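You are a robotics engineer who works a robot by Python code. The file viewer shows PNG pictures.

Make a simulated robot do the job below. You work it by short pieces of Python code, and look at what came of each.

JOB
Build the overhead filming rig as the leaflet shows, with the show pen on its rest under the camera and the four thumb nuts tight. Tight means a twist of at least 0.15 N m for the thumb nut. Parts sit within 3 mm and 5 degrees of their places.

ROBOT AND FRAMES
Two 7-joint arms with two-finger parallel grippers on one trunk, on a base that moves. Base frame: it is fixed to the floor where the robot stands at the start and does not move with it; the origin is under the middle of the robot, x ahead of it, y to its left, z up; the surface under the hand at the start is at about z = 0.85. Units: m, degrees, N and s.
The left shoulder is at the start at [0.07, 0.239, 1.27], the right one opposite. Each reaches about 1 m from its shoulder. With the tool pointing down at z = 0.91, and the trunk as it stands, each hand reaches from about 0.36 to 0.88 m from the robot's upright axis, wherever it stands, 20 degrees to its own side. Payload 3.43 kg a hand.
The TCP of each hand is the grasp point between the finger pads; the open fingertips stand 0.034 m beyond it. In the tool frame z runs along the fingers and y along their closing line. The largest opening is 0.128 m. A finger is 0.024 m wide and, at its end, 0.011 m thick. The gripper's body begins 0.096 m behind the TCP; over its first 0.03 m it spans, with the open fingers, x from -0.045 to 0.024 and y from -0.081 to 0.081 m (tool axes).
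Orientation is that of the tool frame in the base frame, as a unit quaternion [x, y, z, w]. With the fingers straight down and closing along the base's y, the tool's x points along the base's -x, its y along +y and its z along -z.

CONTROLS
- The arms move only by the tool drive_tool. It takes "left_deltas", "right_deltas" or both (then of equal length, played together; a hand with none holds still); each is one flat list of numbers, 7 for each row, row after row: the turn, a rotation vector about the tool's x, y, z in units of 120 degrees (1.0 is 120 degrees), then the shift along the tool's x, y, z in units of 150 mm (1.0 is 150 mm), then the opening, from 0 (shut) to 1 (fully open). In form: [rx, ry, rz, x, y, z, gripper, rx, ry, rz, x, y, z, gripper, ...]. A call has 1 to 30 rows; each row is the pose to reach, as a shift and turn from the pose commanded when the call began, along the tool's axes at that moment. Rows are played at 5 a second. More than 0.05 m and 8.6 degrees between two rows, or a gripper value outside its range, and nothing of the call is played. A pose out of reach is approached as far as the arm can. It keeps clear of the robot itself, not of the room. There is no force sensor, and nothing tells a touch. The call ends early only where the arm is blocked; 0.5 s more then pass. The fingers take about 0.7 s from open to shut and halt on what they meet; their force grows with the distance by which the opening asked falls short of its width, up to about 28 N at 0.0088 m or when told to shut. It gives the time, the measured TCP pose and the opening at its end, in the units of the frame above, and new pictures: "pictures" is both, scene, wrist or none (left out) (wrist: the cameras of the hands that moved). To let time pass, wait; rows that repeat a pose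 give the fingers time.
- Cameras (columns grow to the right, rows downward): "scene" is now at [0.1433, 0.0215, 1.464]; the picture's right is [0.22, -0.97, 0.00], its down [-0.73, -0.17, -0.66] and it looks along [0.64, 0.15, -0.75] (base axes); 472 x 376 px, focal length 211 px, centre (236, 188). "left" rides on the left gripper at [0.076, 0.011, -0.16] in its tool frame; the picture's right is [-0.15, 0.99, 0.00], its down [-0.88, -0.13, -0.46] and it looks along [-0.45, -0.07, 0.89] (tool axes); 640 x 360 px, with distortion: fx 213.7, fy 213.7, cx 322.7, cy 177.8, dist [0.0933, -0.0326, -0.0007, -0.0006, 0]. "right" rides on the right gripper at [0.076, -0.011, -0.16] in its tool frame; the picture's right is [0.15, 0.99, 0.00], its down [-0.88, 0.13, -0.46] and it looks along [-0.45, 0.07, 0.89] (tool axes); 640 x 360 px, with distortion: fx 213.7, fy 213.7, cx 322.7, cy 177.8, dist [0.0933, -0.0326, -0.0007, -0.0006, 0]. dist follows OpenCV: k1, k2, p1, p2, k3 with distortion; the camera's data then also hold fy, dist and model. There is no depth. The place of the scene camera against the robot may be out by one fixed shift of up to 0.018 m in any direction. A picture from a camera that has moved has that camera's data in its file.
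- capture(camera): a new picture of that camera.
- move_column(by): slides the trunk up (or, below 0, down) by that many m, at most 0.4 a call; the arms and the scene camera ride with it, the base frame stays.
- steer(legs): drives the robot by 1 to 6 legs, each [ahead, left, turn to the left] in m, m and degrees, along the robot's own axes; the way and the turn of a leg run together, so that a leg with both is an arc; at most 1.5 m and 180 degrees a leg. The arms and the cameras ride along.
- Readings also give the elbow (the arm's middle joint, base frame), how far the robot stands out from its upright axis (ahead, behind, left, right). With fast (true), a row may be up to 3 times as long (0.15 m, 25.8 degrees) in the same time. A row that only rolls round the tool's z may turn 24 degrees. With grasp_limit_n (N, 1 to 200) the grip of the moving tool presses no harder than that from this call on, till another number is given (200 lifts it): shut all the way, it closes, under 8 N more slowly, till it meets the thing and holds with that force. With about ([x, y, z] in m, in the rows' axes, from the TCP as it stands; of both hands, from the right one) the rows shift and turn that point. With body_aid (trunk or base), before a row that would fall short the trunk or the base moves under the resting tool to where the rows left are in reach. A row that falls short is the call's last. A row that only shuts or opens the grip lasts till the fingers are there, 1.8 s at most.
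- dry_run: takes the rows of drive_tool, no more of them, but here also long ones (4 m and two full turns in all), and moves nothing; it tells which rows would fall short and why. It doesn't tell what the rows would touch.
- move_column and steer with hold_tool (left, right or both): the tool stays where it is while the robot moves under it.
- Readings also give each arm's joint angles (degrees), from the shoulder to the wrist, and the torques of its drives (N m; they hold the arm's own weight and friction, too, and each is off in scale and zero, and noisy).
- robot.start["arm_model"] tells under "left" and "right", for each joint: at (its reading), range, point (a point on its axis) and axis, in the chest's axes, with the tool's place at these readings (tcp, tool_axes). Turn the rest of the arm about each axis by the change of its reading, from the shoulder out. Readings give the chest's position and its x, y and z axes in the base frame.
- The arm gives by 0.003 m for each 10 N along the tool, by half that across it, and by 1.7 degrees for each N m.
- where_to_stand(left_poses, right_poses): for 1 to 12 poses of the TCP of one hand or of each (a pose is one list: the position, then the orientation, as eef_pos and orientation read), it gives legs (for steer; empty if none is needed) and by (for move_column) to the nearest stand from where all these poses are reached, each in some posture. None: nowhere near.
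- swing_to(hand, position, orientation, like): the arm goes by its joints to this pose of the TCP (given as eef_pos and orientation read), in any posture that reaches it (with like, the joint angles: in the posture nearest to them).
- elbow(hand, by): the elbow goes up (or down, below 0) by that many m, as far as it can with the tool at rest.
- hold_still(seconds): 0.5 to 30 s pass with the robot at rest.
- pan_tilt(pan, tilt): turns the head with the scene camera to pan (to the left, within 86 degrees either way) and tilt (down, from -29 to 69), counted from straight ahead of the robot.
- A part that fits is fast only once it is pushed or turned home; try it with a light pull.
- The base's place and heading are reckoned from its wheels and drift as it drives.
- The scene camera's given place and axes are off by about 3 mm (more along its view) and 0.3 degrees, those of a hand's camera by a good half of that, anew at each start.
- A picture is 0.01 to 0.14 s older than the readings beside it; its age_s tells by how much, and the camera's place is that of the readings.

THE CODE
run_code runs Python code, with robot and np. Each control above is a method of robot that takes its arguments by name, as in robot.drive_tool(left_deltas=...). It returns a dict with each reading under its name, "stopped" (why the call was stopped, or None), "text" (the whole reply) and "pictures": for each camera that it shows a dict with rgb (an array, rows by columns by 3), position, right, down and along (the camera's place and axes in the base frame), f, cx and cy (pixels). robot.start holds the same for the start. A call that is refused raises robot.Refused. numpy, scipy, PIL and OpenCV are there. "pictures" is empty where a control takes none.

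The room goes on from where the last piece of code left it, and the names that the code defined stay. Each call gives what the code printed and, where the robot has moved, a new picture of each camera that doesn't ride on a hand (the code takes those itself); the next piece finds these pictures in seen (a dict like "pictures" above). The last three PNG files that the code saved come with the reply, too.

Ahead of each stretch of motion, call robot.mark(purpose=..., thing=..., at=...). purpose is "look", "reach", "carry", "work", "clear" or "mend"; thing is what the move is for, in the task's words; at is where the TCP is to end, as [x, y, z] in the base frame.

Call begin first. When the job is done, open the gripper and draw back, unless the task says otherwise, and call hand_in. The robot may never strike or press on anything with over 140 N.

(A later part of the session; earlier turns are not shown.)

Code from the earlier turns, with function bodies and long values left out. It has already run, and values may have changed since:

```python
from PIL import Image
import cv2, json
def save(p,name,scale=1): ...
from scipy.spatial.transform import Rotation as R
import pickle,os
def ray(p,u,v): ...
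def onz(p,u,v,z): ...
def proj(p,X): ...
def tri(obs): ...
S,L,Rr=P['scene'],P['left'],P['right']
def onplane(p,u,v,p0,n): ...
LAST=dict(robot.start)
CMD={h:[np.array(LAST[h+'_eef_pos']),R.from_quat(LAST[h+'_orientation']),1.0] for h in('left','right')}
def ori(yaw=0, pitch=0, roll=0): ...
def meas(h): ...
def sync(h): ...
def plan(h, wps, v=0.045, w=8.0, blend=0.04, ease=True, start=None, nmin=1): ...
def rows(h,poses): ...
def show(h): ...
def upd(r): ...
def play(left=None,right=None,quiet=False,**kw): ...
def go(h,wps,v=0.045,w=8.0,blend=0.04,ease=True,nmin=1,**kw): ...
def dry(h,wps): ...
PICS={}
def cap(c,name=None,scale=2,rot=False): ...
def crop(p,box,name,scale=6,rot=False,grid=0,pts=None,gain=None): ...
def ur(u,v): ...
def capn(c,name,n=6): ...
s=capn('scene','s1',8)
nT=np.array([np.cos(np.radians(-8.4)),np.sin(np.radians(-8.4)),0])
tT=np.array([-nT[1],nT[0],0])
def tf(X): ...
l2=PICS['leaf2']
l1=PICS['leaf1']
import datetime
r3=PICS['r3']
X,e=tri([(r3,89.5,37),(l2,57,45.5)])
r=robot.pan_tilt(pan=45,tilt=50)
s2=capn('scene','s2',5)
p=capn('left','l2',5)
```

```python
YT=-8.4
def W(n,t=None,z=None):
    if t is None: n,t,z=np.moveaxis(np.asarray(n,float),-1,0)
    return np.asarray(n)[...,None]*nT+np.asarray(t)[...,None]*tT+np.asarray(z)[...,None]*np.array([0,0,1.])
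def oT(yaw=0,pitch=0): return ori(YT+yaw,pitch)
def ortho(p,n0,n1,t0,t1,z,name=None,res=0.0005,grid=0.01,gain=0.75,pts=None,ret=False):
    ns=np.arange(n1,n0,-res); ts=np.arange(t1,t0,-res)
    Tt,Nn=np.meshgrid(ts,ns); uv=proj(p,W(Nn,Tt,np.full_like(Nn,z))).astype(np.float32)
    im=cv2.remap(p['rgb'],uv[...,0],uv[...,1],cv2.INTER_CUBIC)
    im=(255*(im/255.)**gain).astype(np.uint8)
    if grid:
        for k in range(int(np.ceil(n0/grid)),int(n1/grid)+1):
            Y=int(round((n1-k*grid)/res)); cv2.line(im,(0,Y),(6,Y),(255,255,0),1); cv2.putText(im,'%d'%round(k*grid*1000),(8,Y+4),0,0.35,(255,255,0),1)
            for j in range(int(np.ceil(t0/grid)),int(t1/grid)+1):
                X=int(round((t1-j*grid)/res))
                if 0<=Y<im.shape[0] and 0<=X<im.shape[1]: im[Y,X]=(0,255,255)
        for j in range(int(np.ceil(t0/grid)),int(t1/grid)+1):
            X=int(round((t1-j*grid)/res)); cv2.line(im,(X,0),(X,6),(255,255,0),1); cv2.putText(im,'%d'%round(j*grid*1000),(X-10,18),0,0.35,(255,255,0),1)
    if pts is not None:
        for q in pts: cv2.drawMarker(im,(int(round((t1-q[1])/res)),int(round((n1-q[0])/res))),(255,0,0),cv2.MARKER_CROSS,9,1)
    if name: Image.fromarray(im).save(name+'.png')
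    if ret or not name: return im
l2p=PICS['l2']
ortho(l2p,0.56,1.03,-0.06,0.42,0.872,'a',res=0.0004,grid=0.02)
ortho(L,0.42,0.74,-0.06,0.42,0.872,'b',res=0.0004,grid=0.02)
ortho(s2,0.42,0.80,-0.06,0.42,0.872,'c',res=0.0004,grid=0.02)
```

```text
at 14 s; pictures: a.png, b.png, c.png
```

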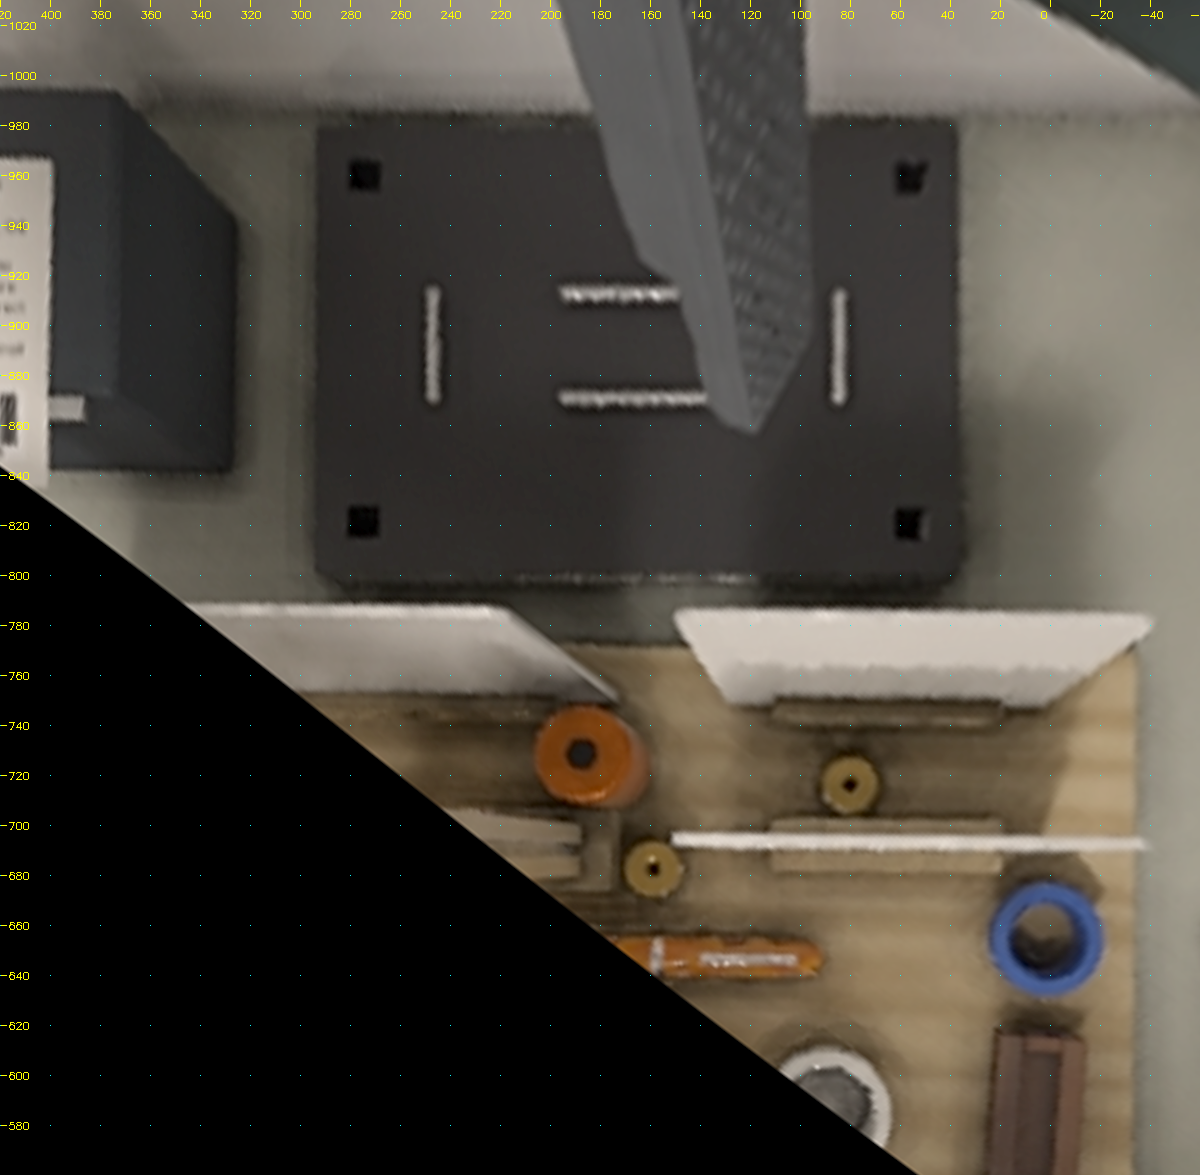

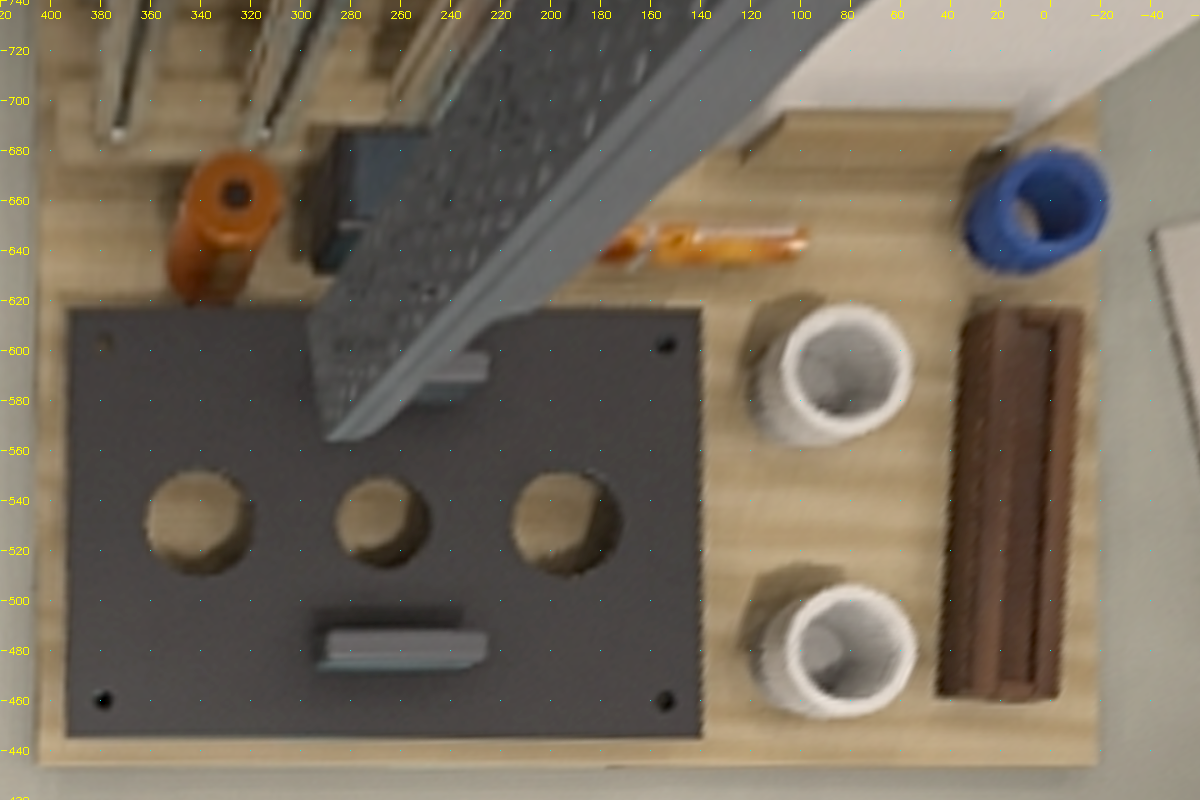

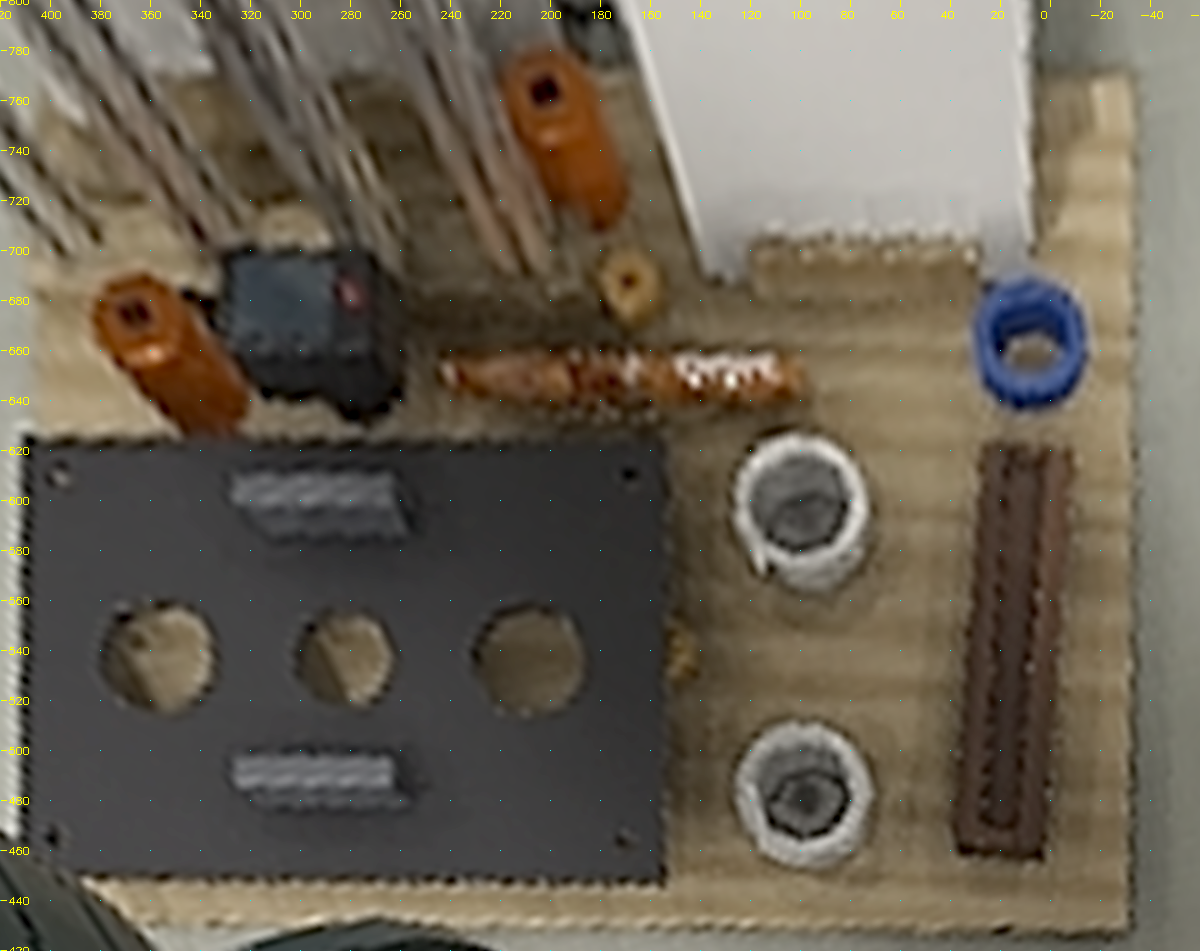

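```python
def toolcam(p,h='left',pose=None):
    pos,r=pose or meas(h); q=dict(p); ri=r.inv()
    q['position']=ri.apply(p['position']-pos)
    for k in('right','down','along'): q[k]=ri.apply(p[k])
    return q
lt=toolcam(l2p); st=toolcam(s2)
print({k:lt[k] for k in('position','right','down','along')})
for nm,q in [('rail lo L',(137,251.5)),('rail lo R',(492,211)),('carr R',(511,207.5)),('carr R2',(535,226)),('tipL a',(249,155.5)),('tipL b',(258,174)),('tipR a',(389,135.5)),('tipR b',(389,157)),('tipR out',(400,134))]:
    print(nm,onz(lt,*q,-0.096) if 'tip' not in nm else onz(lt,*q,0.034))
for nm,q in [('rail up L',(98,303)),('rail up R',(541,256))]:
    print(nm,onplane(lt,*q,[0.024,0,0],np.array([1.,0,0])))
crop(s2,(225,0,320,155),'a',8,grid=10)
print('leaflet top corner',tf(tri([(s2,311,166.5),(l2p,80,160)])[0]))
for z in(0.86,1.145):
    print(z,tf(onz(s2,311,166.5,z)),tf(onz(s2,295.5,271,z)))
print('panel1 TR',tf(tri([(s2,275,167),(l2p,268,116)])[0]),'TL',tf(tri([(s2,232.5,162.3),(l2p,356,41)])[0]))
print('panel2 TR',tf(tri([(s2,277.5,156.5),(l2p,300,153.5)])[0]),'TL',tf(tri([(s2,237.5,150),(l2p,385,91.5)])[0]))
print('panel3 TR',tf(tri([(s2,225,146.5),(l2p,421,64.5)])[0]))
crop(l2p,(190,0,460,170),'b',5,grid=10,gain=0.7)
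```

```text
{'position': array([ 0.0758,  0.0113, -0.1574]), 'right': array([-0.1458,  0.9893, -0.0011]), 'down': array([-0.8802, -0.1302, -0.4564]), 'along': array([-0.4516, -0.0655,  0.8898])}
rail lo L [ 0.0244 -0.0653 -0.096 ]
rail lo R [ 0.0238  0.0612 -0.096 ]
carr R [ 0.0245  0.0668 -0.096 ]
carr R2 [ 0.0154  0.0762 -0.096 ]
tipL a [ 0.0122 -0.0683  0.034 ]
tipL b [-0.0079 -0.0655  0.034 ]
tipR a [0.0123 0.0628 0.034 ]
tipR b [-0.0087  0.0628  0.034 ]
tipR out [0.0122 0.0724 0.034 ]
rail up L [ 0.024  -0.0614 -0.1156]
rail up R [ 0.024   0.0599 -0.1152]
leaflet top corner [ 0.6305 -0.0829  1.1177]
0.86 [ 0.9103 -0.1292  0.86  ] [ 0.472 -0.11   0.86 ]
1.145 [ 0.5905 -0.0706  1.145 ] [ 0.3597 -0.0606  1.145 ]
panel1 TR [0.6919 0.0084 1.0261] TL [0.6926 0.1329 1.0122]
panel2 TR [0.7489 0.0072 1.0188] TL [0.7514 0.1331 1.0138]
panel3 TR [0.7513 0.1749 1.0179]
at 14 s; pictures: a.png, b.png
```

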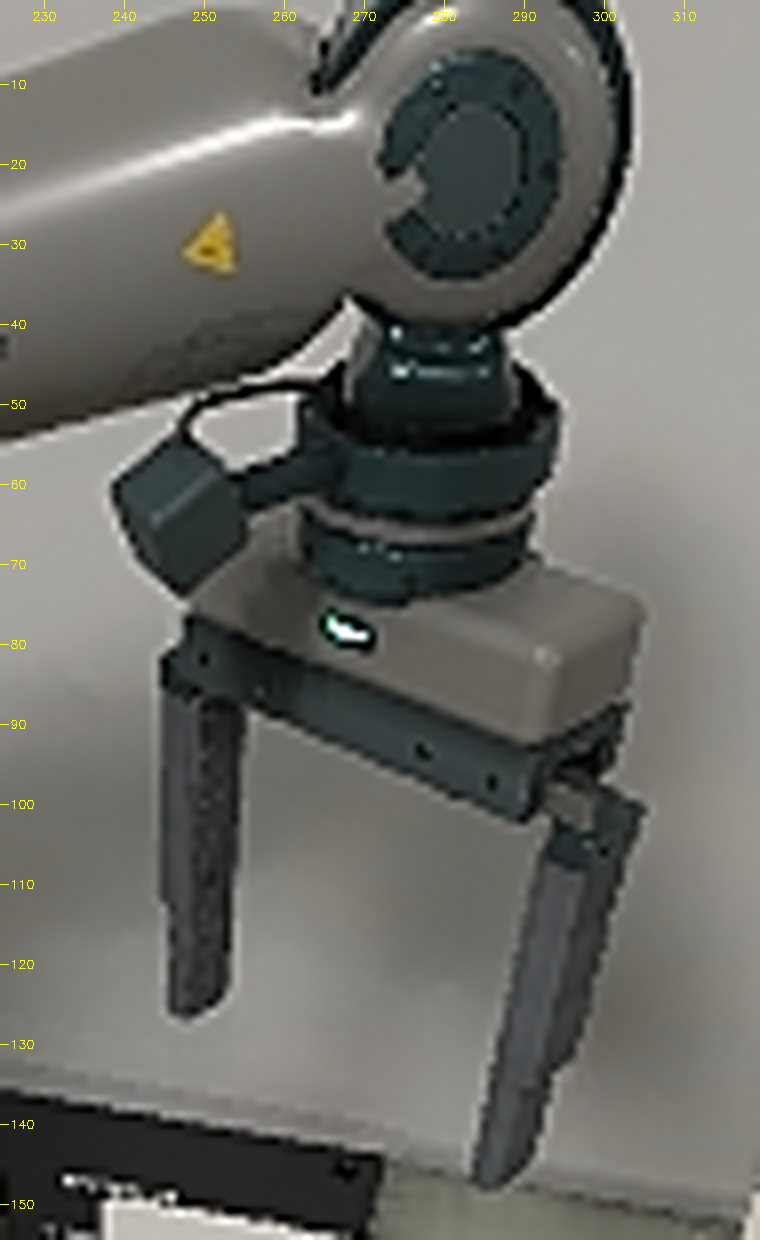

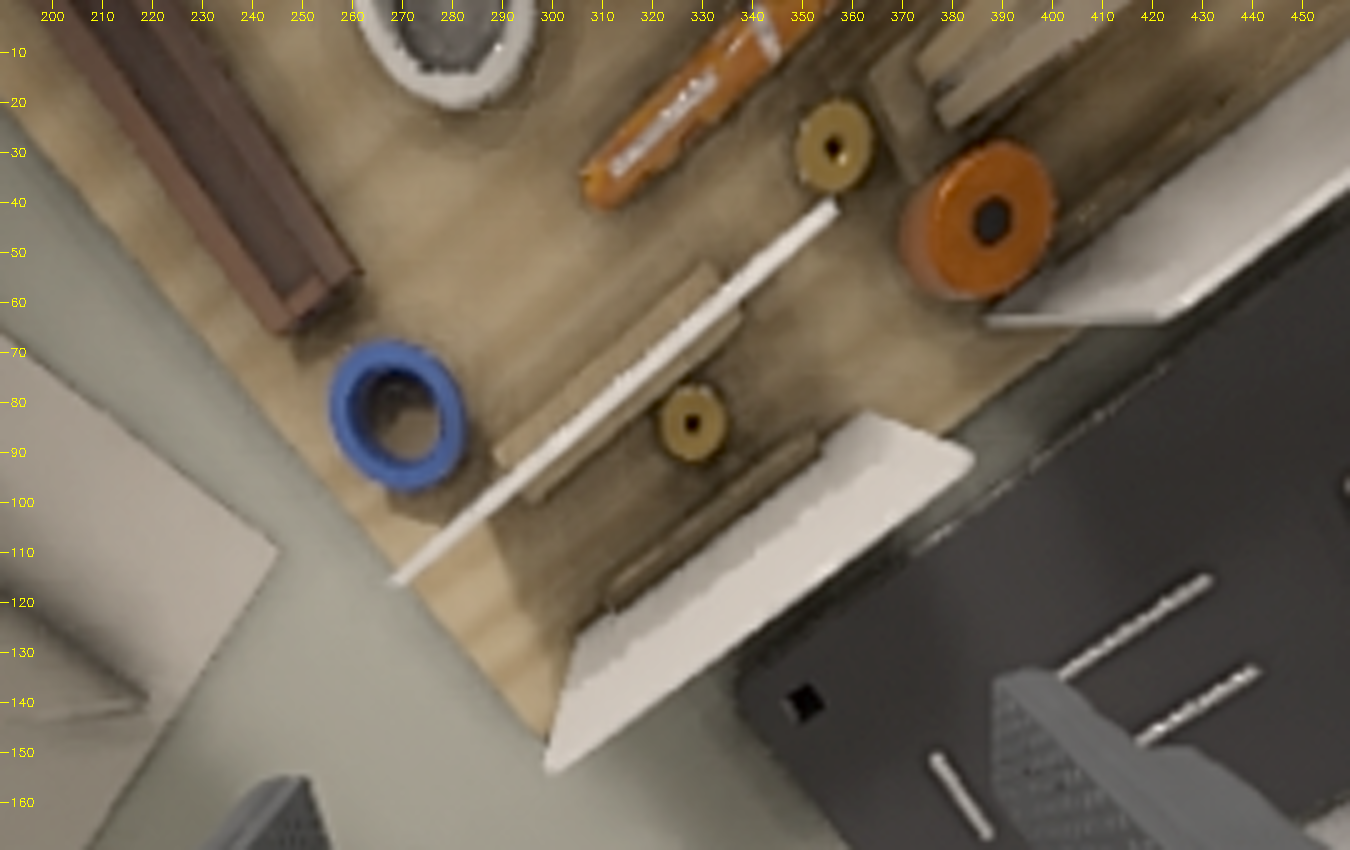

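```python
def G(w): return w/0.128
def showT(h='left'):
    p,r=meas(h); m=r.as_matrix()
    print('T pos',np.round(tf(p)*1000,1),'cmd',np.round(tf(CMD[h][0])*1000,1),'rot err',np.round(tf(np.degrees((r*CMD[h][1].inv()).as_rotvec())),2),'w',LAST[h+'_grip_width'],'J',LAST[h+'_joint angles'],'tq',LAST[h+'_joint torques'],'elbow',tf(LAST[h+'_elbow']),'chest z',LAST['chest position'][2],'t',LAST['t'])
def mk(purpose,thing,at): robot.mark(purpose=purpose,thing=thing,at=[float(x) for x in at])
def gl(wps,**kw):
    r=go('left',wps,quiet=True,**kw); showT(); return r
dry('left',[(W(0.60,0.05,1.10),oT(-8)),(W(0.54,0.02,0.98),oT(0)),(W(0.54,0.005,0.90),oT(0))])
mk('reach','pen rest',W(0.54,0.005,0.90))
gl([(W(0.59,0.055,1.105),oT(-8),G(0.08)),(W(0.55,0.022,0.985),oT(0),G(0.07))])
p=capn('left','l3',5)
crop(p,(0,0,640,360),'a',2,grid=20)
ortho(p,0.43,0.70,-0.06,0.20,0.876,'b',res=0.00025,grid=0.01)
```

```text
every row is in reach
T pos [549.6  21.3 983.4] cmd [550.  22. 985.] rot err [ 0.34  0.03 -0.09] w 0.0703 J [72.5, 55.2, -80.1, 144.1, -99.7, 95.4, -63.5] tq [17.21, 4.79, 10.1, 0.5, -0.23, 0.22, -0.02] elbow [0.6703 0.3378 1.1926] chest z 1.272 t 16.2
at 16 s; pictures: scene, a.png, b.png
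```

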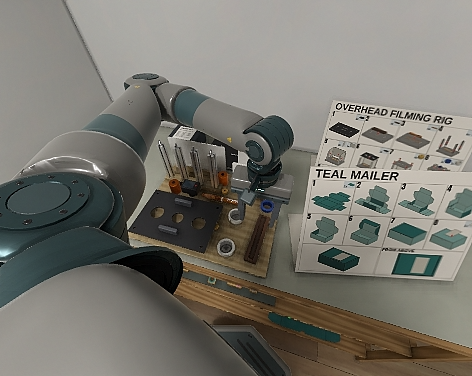

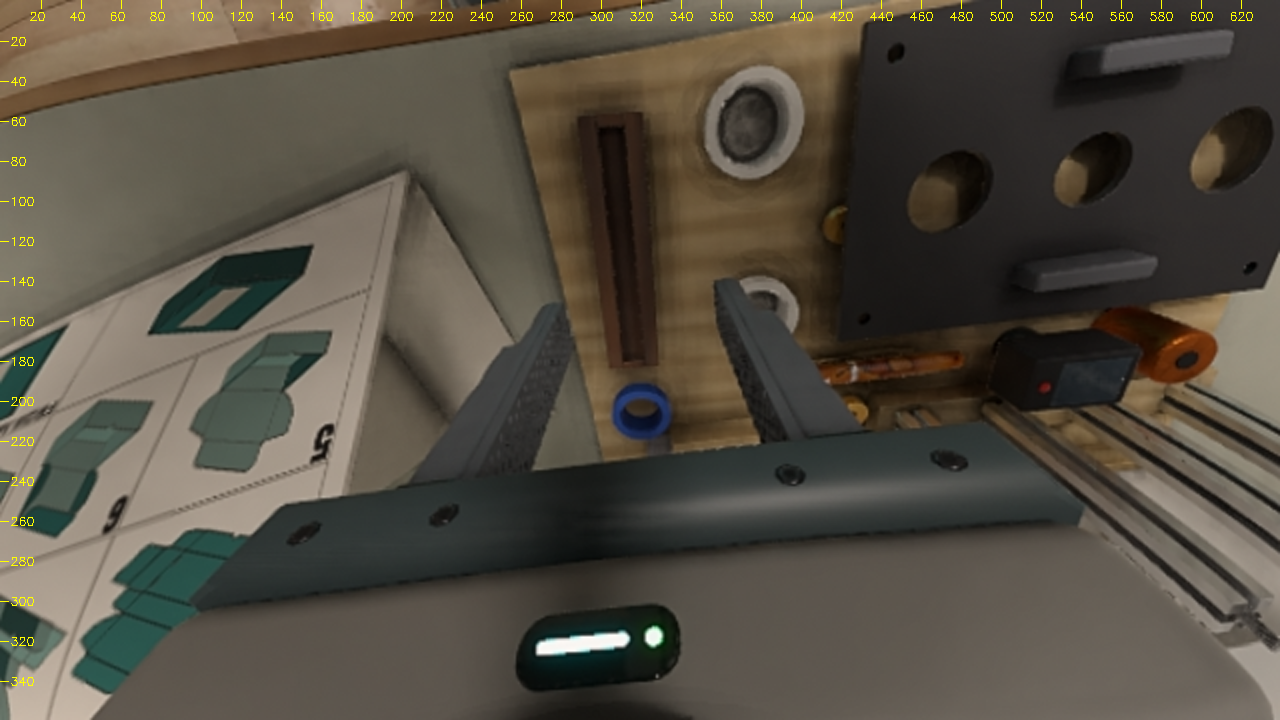

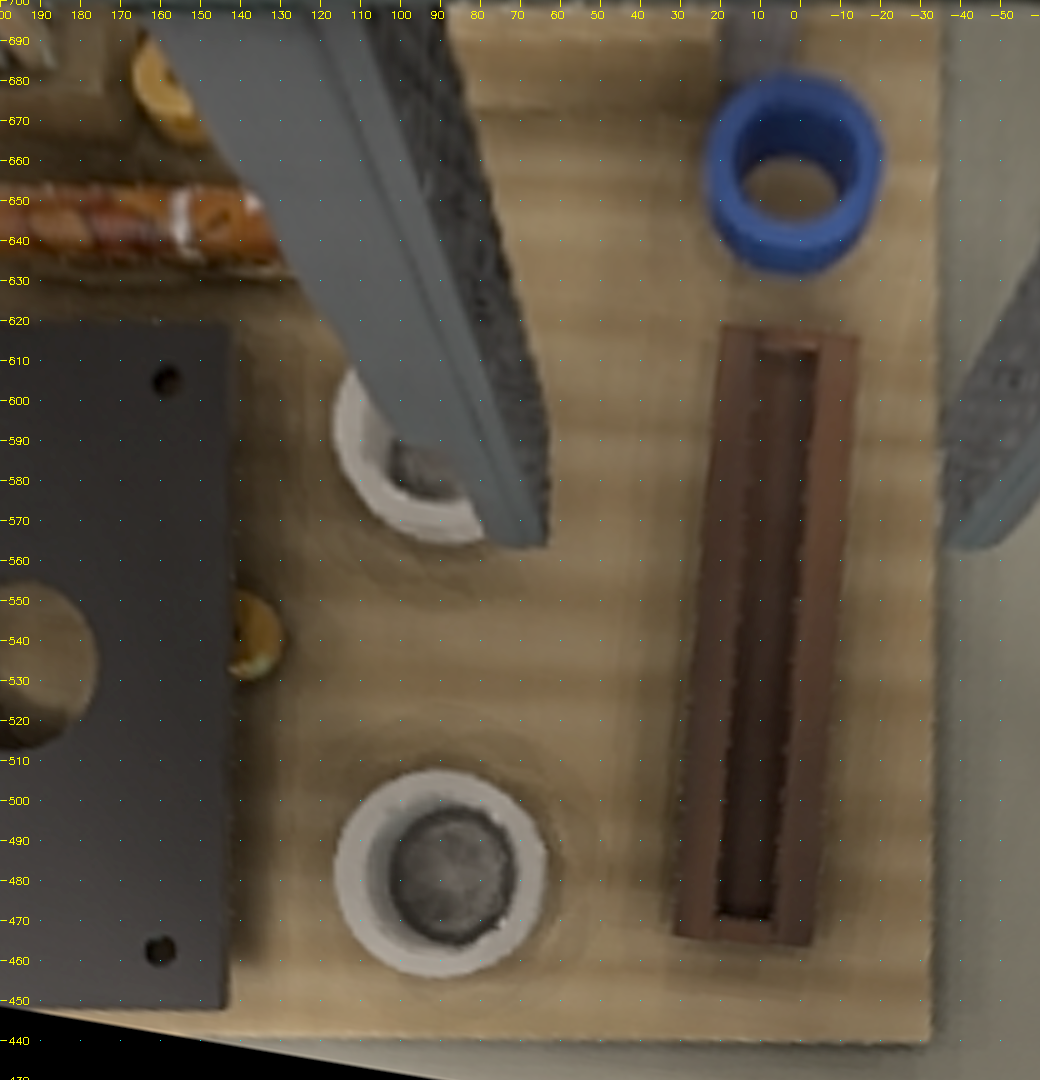

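```python
from scipy.optimize import least_squares
from scipy import ndimage as ndi
HE=np.zeros(6)  # hand-eye correction (tool frame): shift m, rotvec rad
def tag(p,pose):
    p['pose']=pose; return p
def capl(name,n=5):
    p=capn('left',name,n); p['pose']=meas('left'); p['grip']=LAST['left_grip_width']
    pickle.dump({k:v for k,v in p.items() if k!='pose'}|{'pp':p['pose'][0],'pq':p['pose'][1].as_quat()},open(name+'.pkl','wb'))
    return cor(p)
PICS['l3']['pose']=meas('left')
PICS['l2']['pose']=(np.array([0.7498,-0.0683,1.1171]),R.from_quat([0.321,0.947,0,-0.001]))
def cor(p,he=None):
    he=HE if he is None else he
    if isinstance(p,str): p=PICS[p]
    p=p.get('raw',p)
    if 'pose' not in p: return p
    q=dict(p); q['raw']=p; r=p['pose'][1]; d=r*R.from_rotvec(he[3:6])*r.inv()
    q['position']=p['position']+r.apply(he[:3])
    for k in('right','down','along'): q[k]=d.apply(p[k])
    return q
def line(a,b,n=12,m=0.08):
    s=np.linspace(m,1-m,n)[:,None]; a=np.array(a,float);b=np.array(b,float)
    return a+(b-a)*s, np.tile((b-a)/np.linalg.norm(b-a),(n,1))
def circ(c,r,n=24,a0=0,a1=360):
    a=np.radians(np.linspace(a0,a1,n,endpoint=False))
    return np.array(c,float)+r*np.c_[np.cos(a),np.sin(a),0*a], np.c_[-np.sin(a),np.cos(a),0*a]
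def projT(p,X): return proj(p,W(np.asarray(X)/1000.))
def lin(p):
    p0=p.get('raw',p)
    if 'lin' not in p0: p0['lin']=(p0['rgb']/255.)**1.6
    return p0['lin']
def findedge(p,X,T,sr=2.5,pol=0,ch=None):
    uv=projT(p,X); tg=projT(p,X+T*0.5)-uv; tg/=np.linalg.norm(tg,axis=1)[:,None]; nr=np.c_[-tg[:,1],tg[:,0]]
    s=np.arange(-sr-1,sr+1.01,0.1); im=lin(p); prof=0
    for o in(-0.7,0,0.7):
        q=uv[:,None]+nr[:,None]*s[None,:,None]+o*tg[:,None]
        prof=prof+np.stack([ndi.map_coordinates(im[...,c],[q[...,1],q[...,0]],order=3,mode='nearest',prefilter=False) for c in range(3)],-1)/3
    g=np.gradient(prof,axis=1)*10
    if ch is not None: g=g@np.array(ch,float); g=g*pol if pol else abs(g)
    else: g=g.mean(-1)*pol if pol else np.linalg.norm(g,axis=-1)
    g=g[:,10:-10]; ss=s[10:-10]; k=g.argmax(1); st=g.max(1)
    off=np.array([ (lambda w:(w*ss).sum()/max(w.sum(),1e-12))(np.clip(gi-0.6*gi[ki],0,None)*(abs(ss-ss[ki])<1.3)) for gi,ki in zip(g,k)])
    ok=(k>0)&(k<len(ss)-1)&(st>0.3*np.median(st))&(uv[:,0]>2)&(uv[:,0]<im.shape[1]-3)&(uv[:,1]>1)&(uv[:,1]<im.shape[0]-3)
    return uv+nr*off[:,None],nr,ok
def efit(model,x0,srs=(2.5,1.5,1.2),prior=None,verbose=True):
    # model(x)-> list of (picture,X,T,opts)
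    x=np.array(x0,float)
    for sr in srs:
        ms=[findedge(p,X,T,sr,**o) for p,X,T,o in model(x)]
        def res(y):
            out=[(((projT(p,X)-m)*nr).sum(1))[ok] for (p,X,T,o),(m,nr,ok) in zip(model(y),ms)]
            if prior is not None: out.append(0.2*(y-np.array(x0))/np.array(prior))
            return np.concatenate(out)
        s=least_squares(res,x,loss='soft_l1',f_scale=0.2,diff_step=None,x_scale=1.0); x=s.x
    r=res(x); 
    try: sd=np.sqrt(np.diag(np.linalg.inv(s.jac.T@s.jac)))*max(np.median(abs(r))*1.5,0.05)
    except Exception: sd=x*np.nan
    if verbose: print('fit',np.round(x,2),'sd',np.round(sd,2),'med res %.2f n=%d'%(np.median(abs(r)),len(r)))
    return x
def overlay(items,name,scale=6,pad=12,gain=0.7,p=None):
    p=p or items[0][0]; uv=np.concatenate([projT(p,it[1]) for it in items if it[0].get('raw',it[0]) is p.get('raw',p)])
    lo=np.maximum(uv.min(0)-pad,0);hi=np.minimum(uv.max(0)+pad,p['rgb'].shape[1::-1])
    crop(p,(*lo,*hi),name,scale,pts=uv,gain=gain,grid=10)
def rot2(a): a=np.radians(a); return np.array([[np.cos(a),-np.sin(a),0],[np.sin(a),np.cos(a),0],[0,0,1]])
def rect(c,l,w,yaw,n=10,m=0.1,sides=(0,1,2,3)):
    M=rot2(yaw); C=[np.array(c)+M@np.array([a*l/2,b*w/2,0]) for a,b in((1,-1),(1,1),(-1,1),(-1,-1))]
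    return [line(C[i],C[(i+1)%4],n,m) for i in sides]
def m_blue(x): 
    return [(cor(k),*circ(x[:3],x[3],30),dict(ch=[-1,0,1])) for k in('l2','l3')]
xb=efit(m_blue,[655,2,880,21.5],srs=(3,2,1.2))
def m_rest(x):
    out=[(cor('l3'),*e,{}) for e in rect(x[:3],x[3],x[4],x[5])]
    e=rect(x[:3],x[3],x[4],x[5])
    out+=[(cor('l2'),*e[0],{}),(cor('l2'),e[1][0][:3],e[1][1][:3],{}),(cor('l2'),e[3][0][-3:],e[3][1][-3:],{})]
    return out
xr=efit(m_rest,[541,8.5,876,153,35,-4.3])
def m_tray(x):
    return [(cor(k),*line([a,x[0]+x[2]*(a-600)/1000,x[1]],[b,x[0]+x[2]*(b-600)/1000,x[1]],20),{}) for k,a,b in(('l3',450,540),('l3',630,690),('l2',560,680))]
def m_nut(x): return [(cor('l2'),*circ(x[:3],x[3],24),{}),(cor('l3'),*circ(x[:3],x[3],10,0,120),{})]
efit(m_nut,[683,158.5,870,11.5])
overlay(m_rest(xr),'a'); overlay(m_rest(xr),'b',p=cor('l2'))
crop(cor('l3'),(400,150,640,330),'c',6,gain=0.6,grid=10)
```

```text
fit [655.09   2.54 882.59  21.59] sd [0.16 0.22 0.39 0.12] med res 0.23 n=58
fit [540.38   9.03 879.4  152.02  35.55  -4.49] sd [0.06 0.08 0.25 0.13 0.16 0.12] med res 0.14 n=53
fit [682.39 158.51 872.42  10.76] sd [0.12 0.19 0.46 0.1 ] med res 0.16 n=31
at 16 s; pictures: a.png, b.png, c.png
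```

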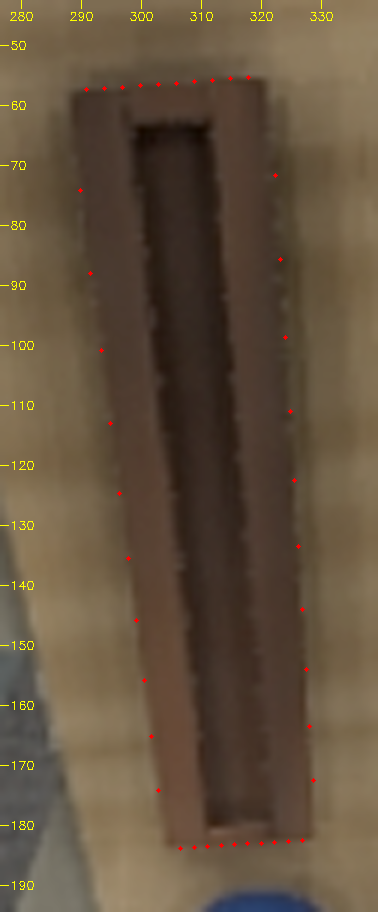

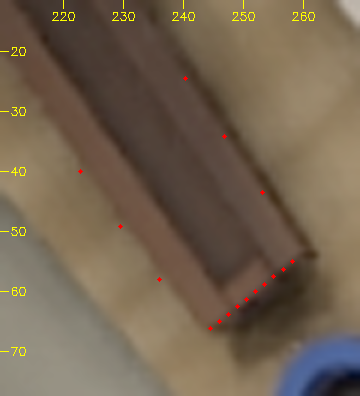

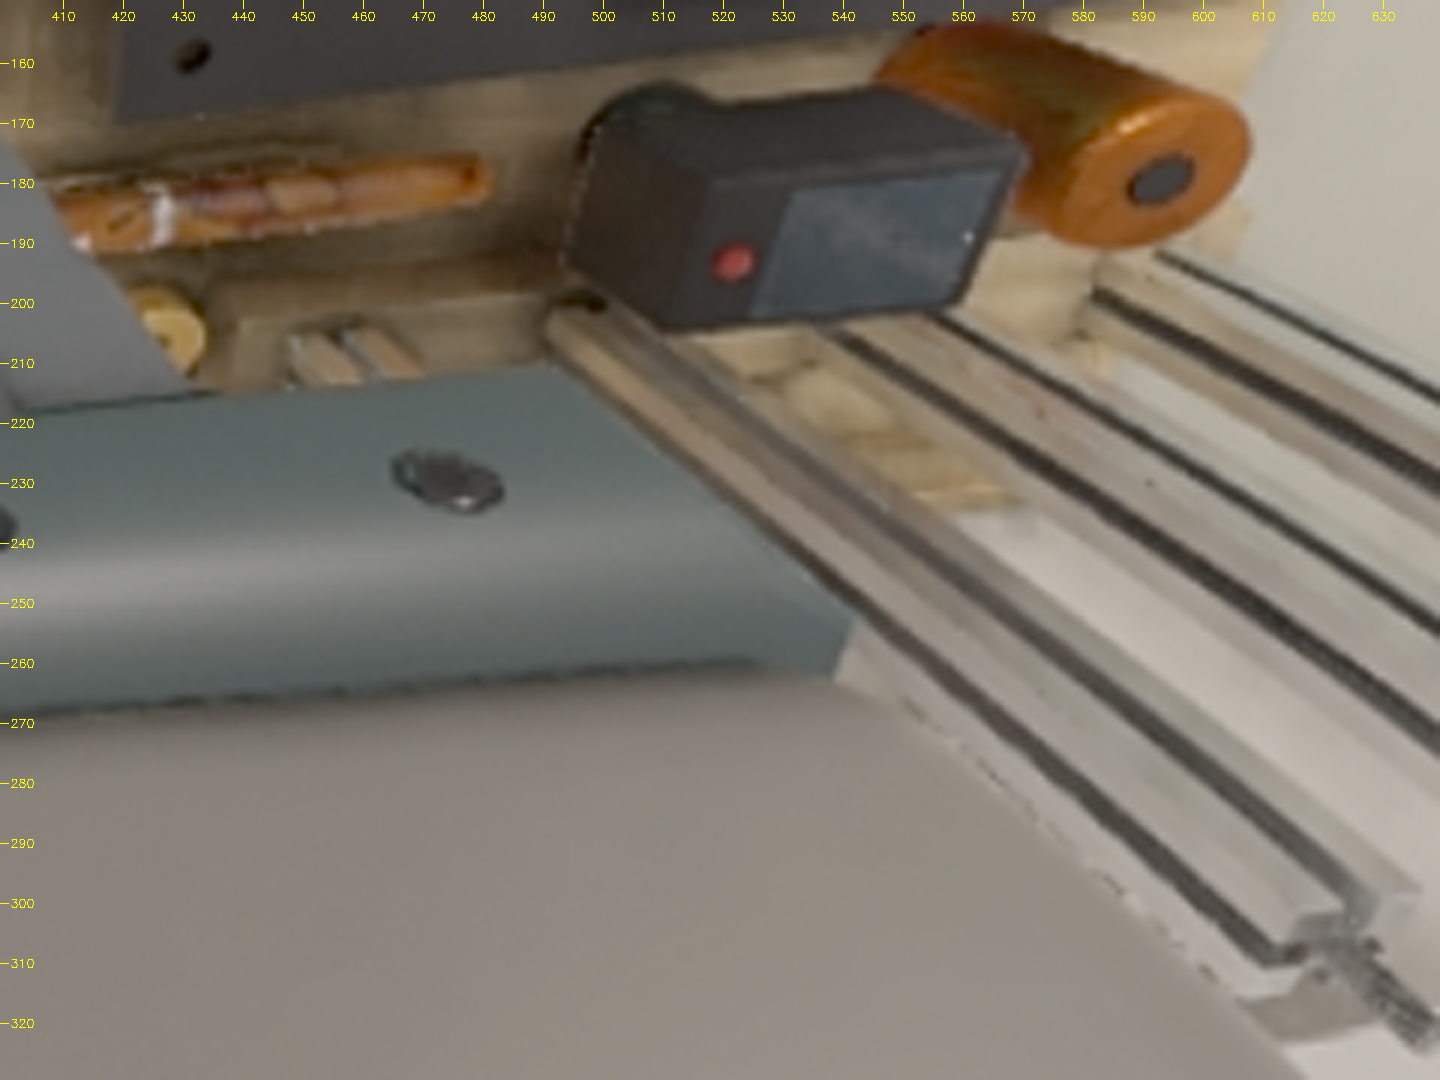

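```python
HE[1]=0.002
mk('reach','pen rest',W(0.5404,0.011,0.902))
r=robot.move_column(by=0.08,hold_tool='left'); upd(r); showT(); sync('right')
gl([(W(0.5404,0.011,0.945),oT(-4.5),G(0.06)),(W(0.5404,0.011,0.902),oT(-4.5),G(0.056))],v=0.035)
p=capl('l4')
xr4=efit(lambda x:[(p,*e,{}) for e in rect([x[0],x[1],879],x[2],x[3],x[4],sides=(0,1,3))]+[(cor('l3'),*e,{}) for e in rect([x[0],x[1],879],x[2],x[3],x[4])],[540.4,11,152,35.5,-4.5])
crop(p,(200,0,460,240),'a',4,gain=0.6,grid=10)
```

```text
T pos [549.   23.  984.4] cmd [550.  22. 985.] rot err [ 0.34  0.03 -0.09] w 0.0703 J [64.2, 55.1, -85.9, 140.8, -112.6, 90.7, -66.0] tq [17.4, 5.81, 9.69, 2.03, -0.18, 0.34, 0.07] elbow [0.6562 0.3449 1.2329] chest z 1.3466 t 18.1
T pos [539.5  11.  902. ] cmd [540.4  11.  902. ] rot err [ 0.   -0.11  0.04] w 0.0562 J [56.0, 51.6, -90.8, 134.3, -124.5, 85.6, -71.3] tq [17.2, 6.08, 9.47, 3.23, -0.19, 0.3, 0.06] elbow [0.6438 0.3312 1.1825] chest z 1.3466 t 19.9
fit [540.45  10.93 152.2   35.52  -4.56] sd [0.06 0.06 0.13 0.11 0.08] med res 0.13 n=58
at 20 s; pictures: scene, a.png
```

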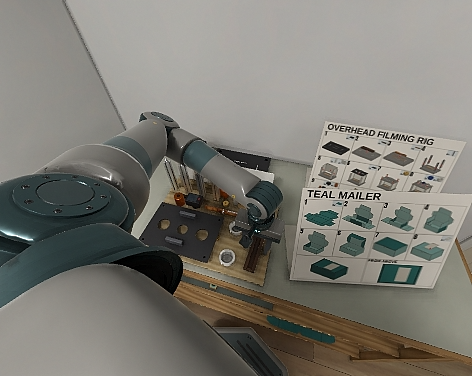

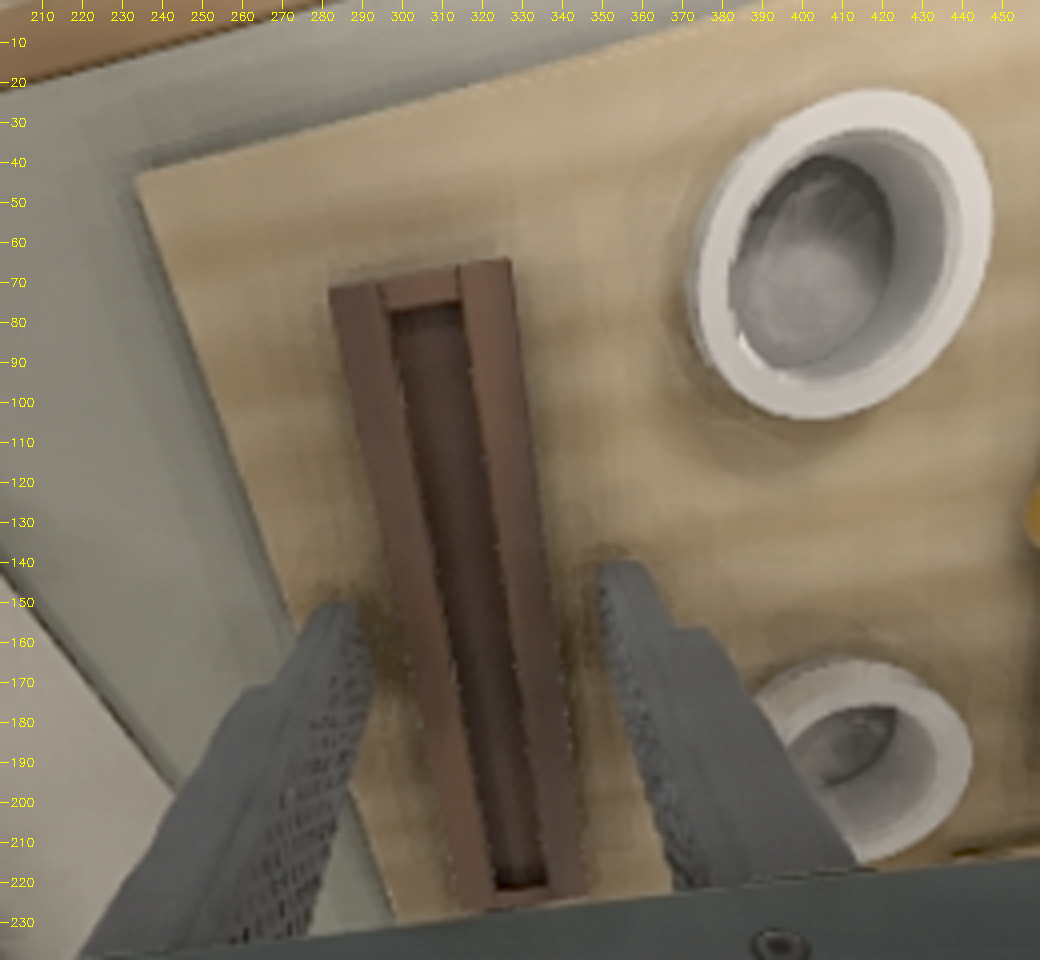

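```python
def grip(g,**kw):
    r=play(left=[(CMD['left'][0],CMD['left'][1],g)],quiet=True,**kw); showT(); return r
grip(0,grasp_limit_n=20)
p=capl('l5')
dry('left',[(W(0.545,0.03,1.0),None),(W(0.58,0.09,1.12),oT(5)),(W(0.88,0.167,1.11),oT(85)),(W(0.891,0.167,0.91),oT(90))])
assert 0.03<LAST['left_grip_width']<0.04
mk('carry','pen rest',W(0.891,0.167,0.912))
gl([(W(0.541,0.02,0.98),None),(W(0.57,0.09,1.125),oT(0)),(W(0.88,0.167,1.115),oT(75)),(W(0.891,0.167,0.975),oT(90))],blend=0.05)
p=capl('l6')
crop(p,(0,0,640,360),'a',2,grid=20,gain=0.7)
ortho(p,0.74,1.03,0.0,0.33,0.870,'b',res=0.00025,grid=0.01,gain=0.5)
```

```text
T pos [539.1  11.3 901.8] cmd [540.4  11.  902. ] rot err [0.11 0.   0.04] w 0.0354 J [56.0, 51.6, -90.7, 134.2, -124.4, 85.6, -71.3] tq [16.59, 6.3, 9.43, 3.5, -0.24, 0.34, 0.03] elbow [0.6438 0.3312 1.1825] chest z 1.3466 t 21.2
left hand would fall short: row 4 (row 4: joint 4 at its end (1 is at the shoulder); short by 0.048 m and 3.0 degrees; another posture of the arm reaches the last pose; with body_aid the robot looks for a place from which the rows are in reach)
T pos [ 553.5   46.2 1032.7] cmd [891. 167. 975.] rot err [ -0.22   0.53 -92.62] w 0.0354 J [67.8, 59.8, -81.7, 143.9, -105.0, 92.4, -70.6] tq [16.64, 5.32, 9.61, 0.89, -0.17, 0.33, 0.02] elbow [0.6525 0.3702 1.2672] chest z 1.3509 t 22.6
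at 23 s; pictures: scene, a.png, b.png
```

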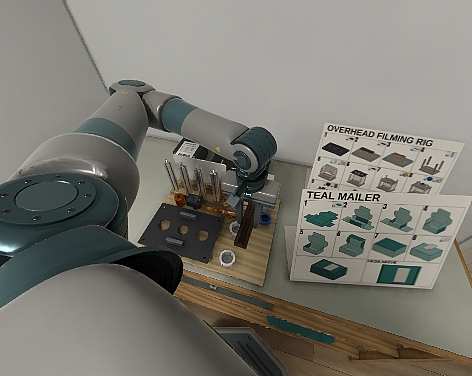

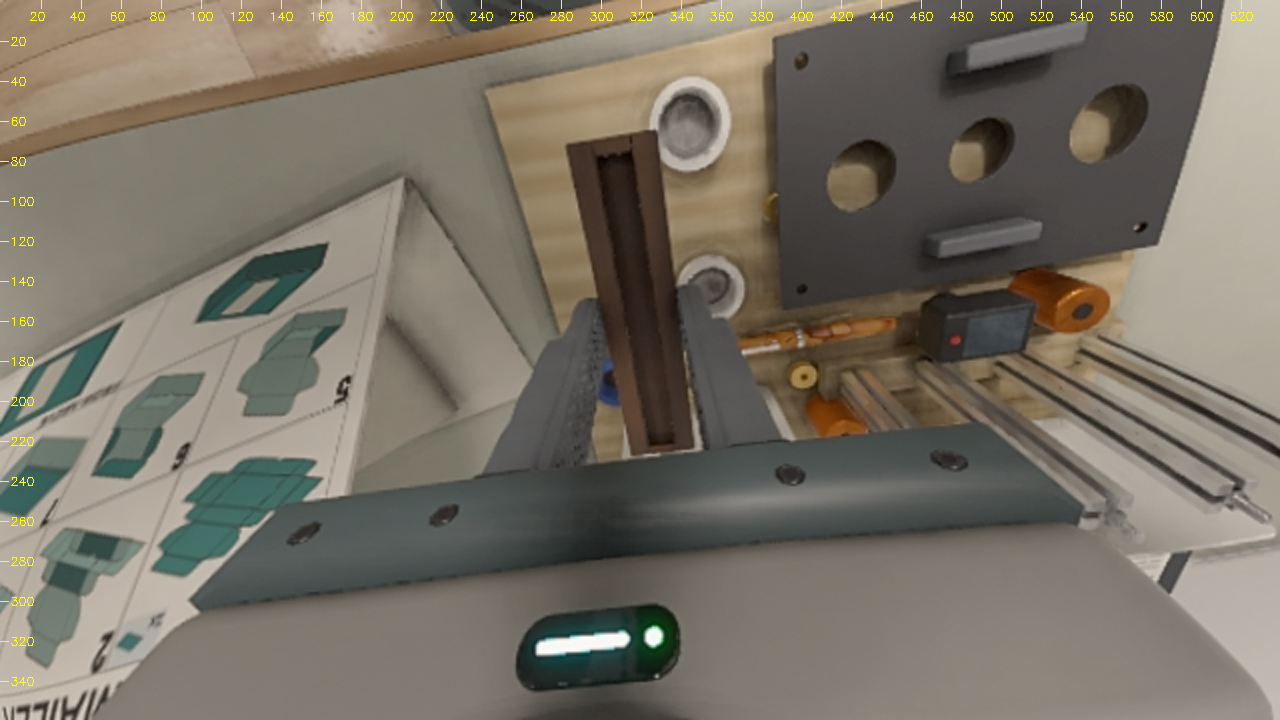

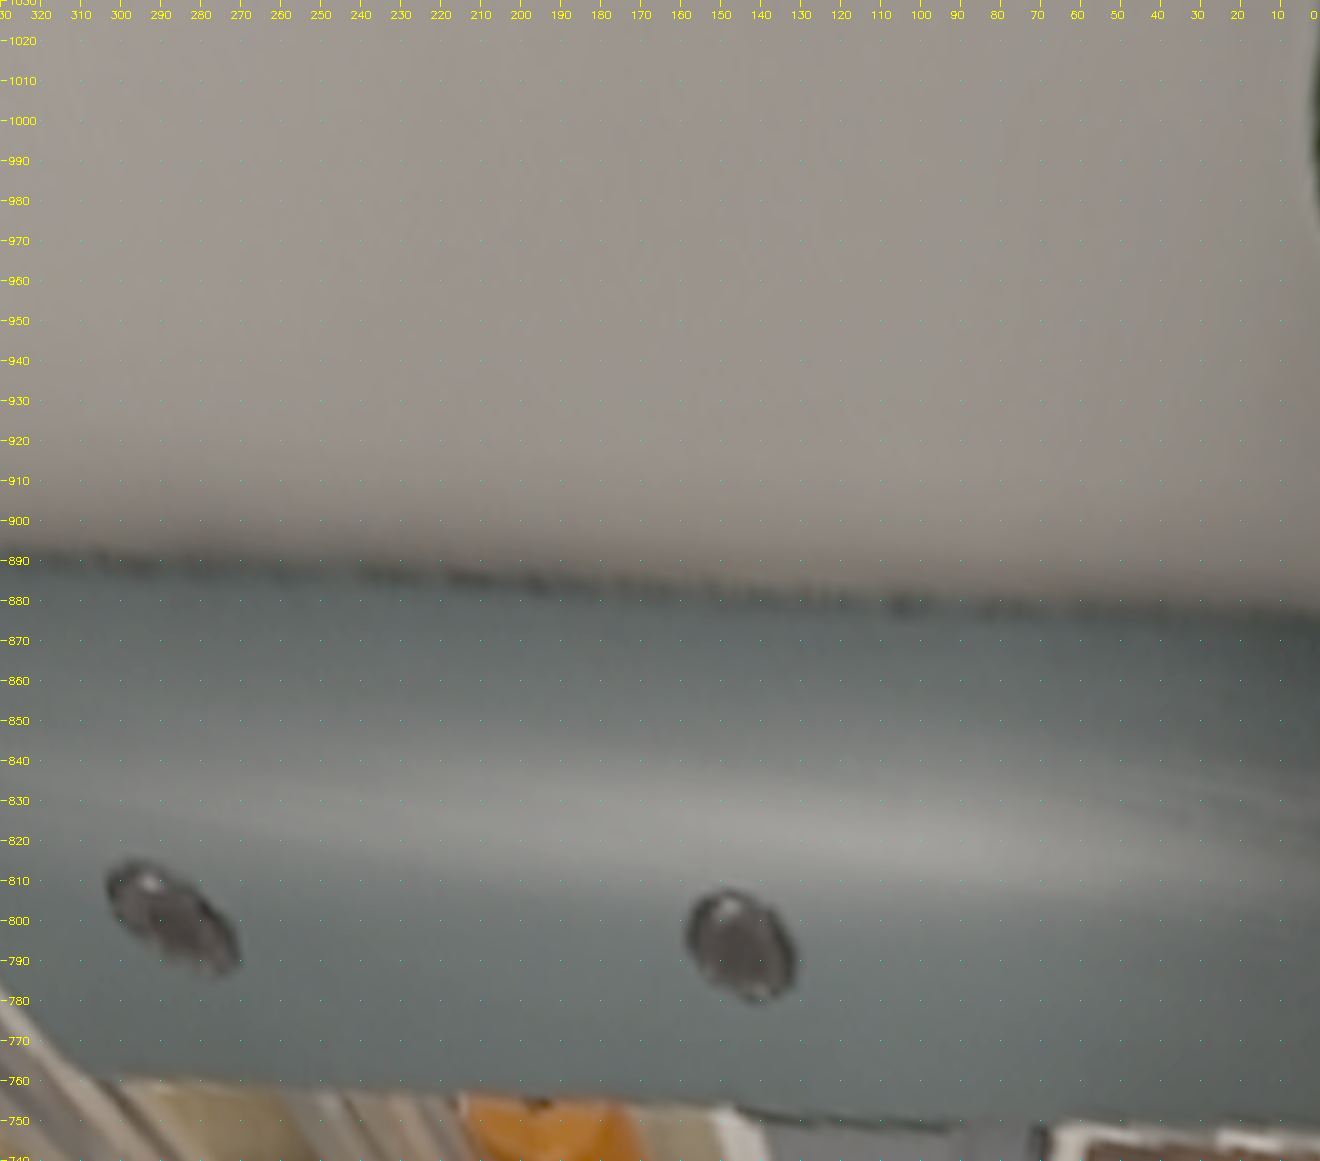

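```python
print(LAST['text'][:600])
AM=robot.start['arm_model']['left']
def fk(J=None):
    J=LAST['left_joint angles'] if J is None else J
    Rm=R.identity(); t=np.zeros(3); pts=[];axs=[]
    for i in range(7):
        pt=Rm.apply(AM['point'][i])+t; ax=Rm.apply(AM['axis'][i]); pts.append(pt);axs.append(ax)
        d=R.from_rotvec(ax/np.linalg.norm(ax)*np.radians(J[i]-AM['at'][i])); Rm=d*Rm; t=d.apply(t-pt)+pt
    C=np.array(LAST['chest axes']).T; c=np.array(LAST['chest position'])
    return np.array(pts+[Rm.apply(AM['tcp'])+t])@C.T+c, np.array(axs)@C.T
pts,axs=fk(); print([np.round(tf(q),3).tolist() for q in pts], np.linalg.norm(pts[5]-pts[1]))
sync('left')
def play(left=None,right=None,quiet=False,check=True,**kw):
    seqs={h:s for h,s in(('left',left),('right',right)) if s}
    N=max(len(s) for s in seqs.values())
    seqs={h:list(s)+[s[-1]]*(N-len(s)) for h,s in seqs.items()}
    if check:
        idx=np.unique(np.linspace(0,N-1,min(N,30)).round().astype(int))
        d=robot.dry_run(**{h+'_deltas':rows(h,[s[i] for i in idx]) for h,s in seqs.items()})
        if 'every row is in reach' not in d['text']: raise RuntimeError('dry: '+d['text'])
    i=0
    while i<N:
        n=min(30,N-i)
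        while any(np.degrees((CMD[h][1].inv()*q[1]).magnitude())>175 for h,s in seqs.items() for q in s[i:i+n]): n-=1
        r=robot.drive_tool(**{h+'_deltas':rows(h,s[i:i+n]) for h,s in seqs.items()},**kw); upd(r)
        for h,s in seqs.items(): CMD[h]=list(s[i+n-1])
        i+=n
        if r['stopped'] or 'short' in r['text']:
            print('STOPPED',r['stopped']); print(r['text'])
            for h in seqs: showT(h); sync(h)
            raise RuntimeError('stopped')
    if not quiet:
        for h in seqs: showT(h)
    return r
mk('carry','pen rest',W(0.891,0.167,0.912))
gl([(W(0.60,0.05,1.11),oT(0)),(W(0.88,0.167,1.11),oT(75)),(W(0.891,0.167,0.975),oT(90))],blend=0.04)
p=capl('l7')
crop(p,(0,0,640,360),'a',2,grid=20,gain=0.7)
ortho(p,0.74,1.03,0.0,0.33,0.870,'b',res=0.00025,grid=0.01,gain=0.5)
```

```text
taken
[[0.242, 0.105, 1.352], [0.279, 0.172, 1.352], [0.385, 0.24, 1.327], [0.649, 0.371, 1.264], [0.638, 0.259, 1.26], [0.552, 0.047, 1.27], [0.552, 0.047, 1.215], [0.551, 0.048, 1.034]] 0.3115541385173741
T pos [890.6 165.8 977.1] cmd [891. 167. 975.] rot err [0.07 0.09 0.05] w 0.0003 J [67.6, 62.9, -77.8, 82.1, -99.0, 80.6, -42.1] tq [21.38, 8.86, 12.06, -0.08, -0.32, 0.33, 0.08] elbow [0.6403 0.3892 1.2747] chest z 1.3527 t 27.3
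at 27 s; pictures: scene, a.png, b.png
```

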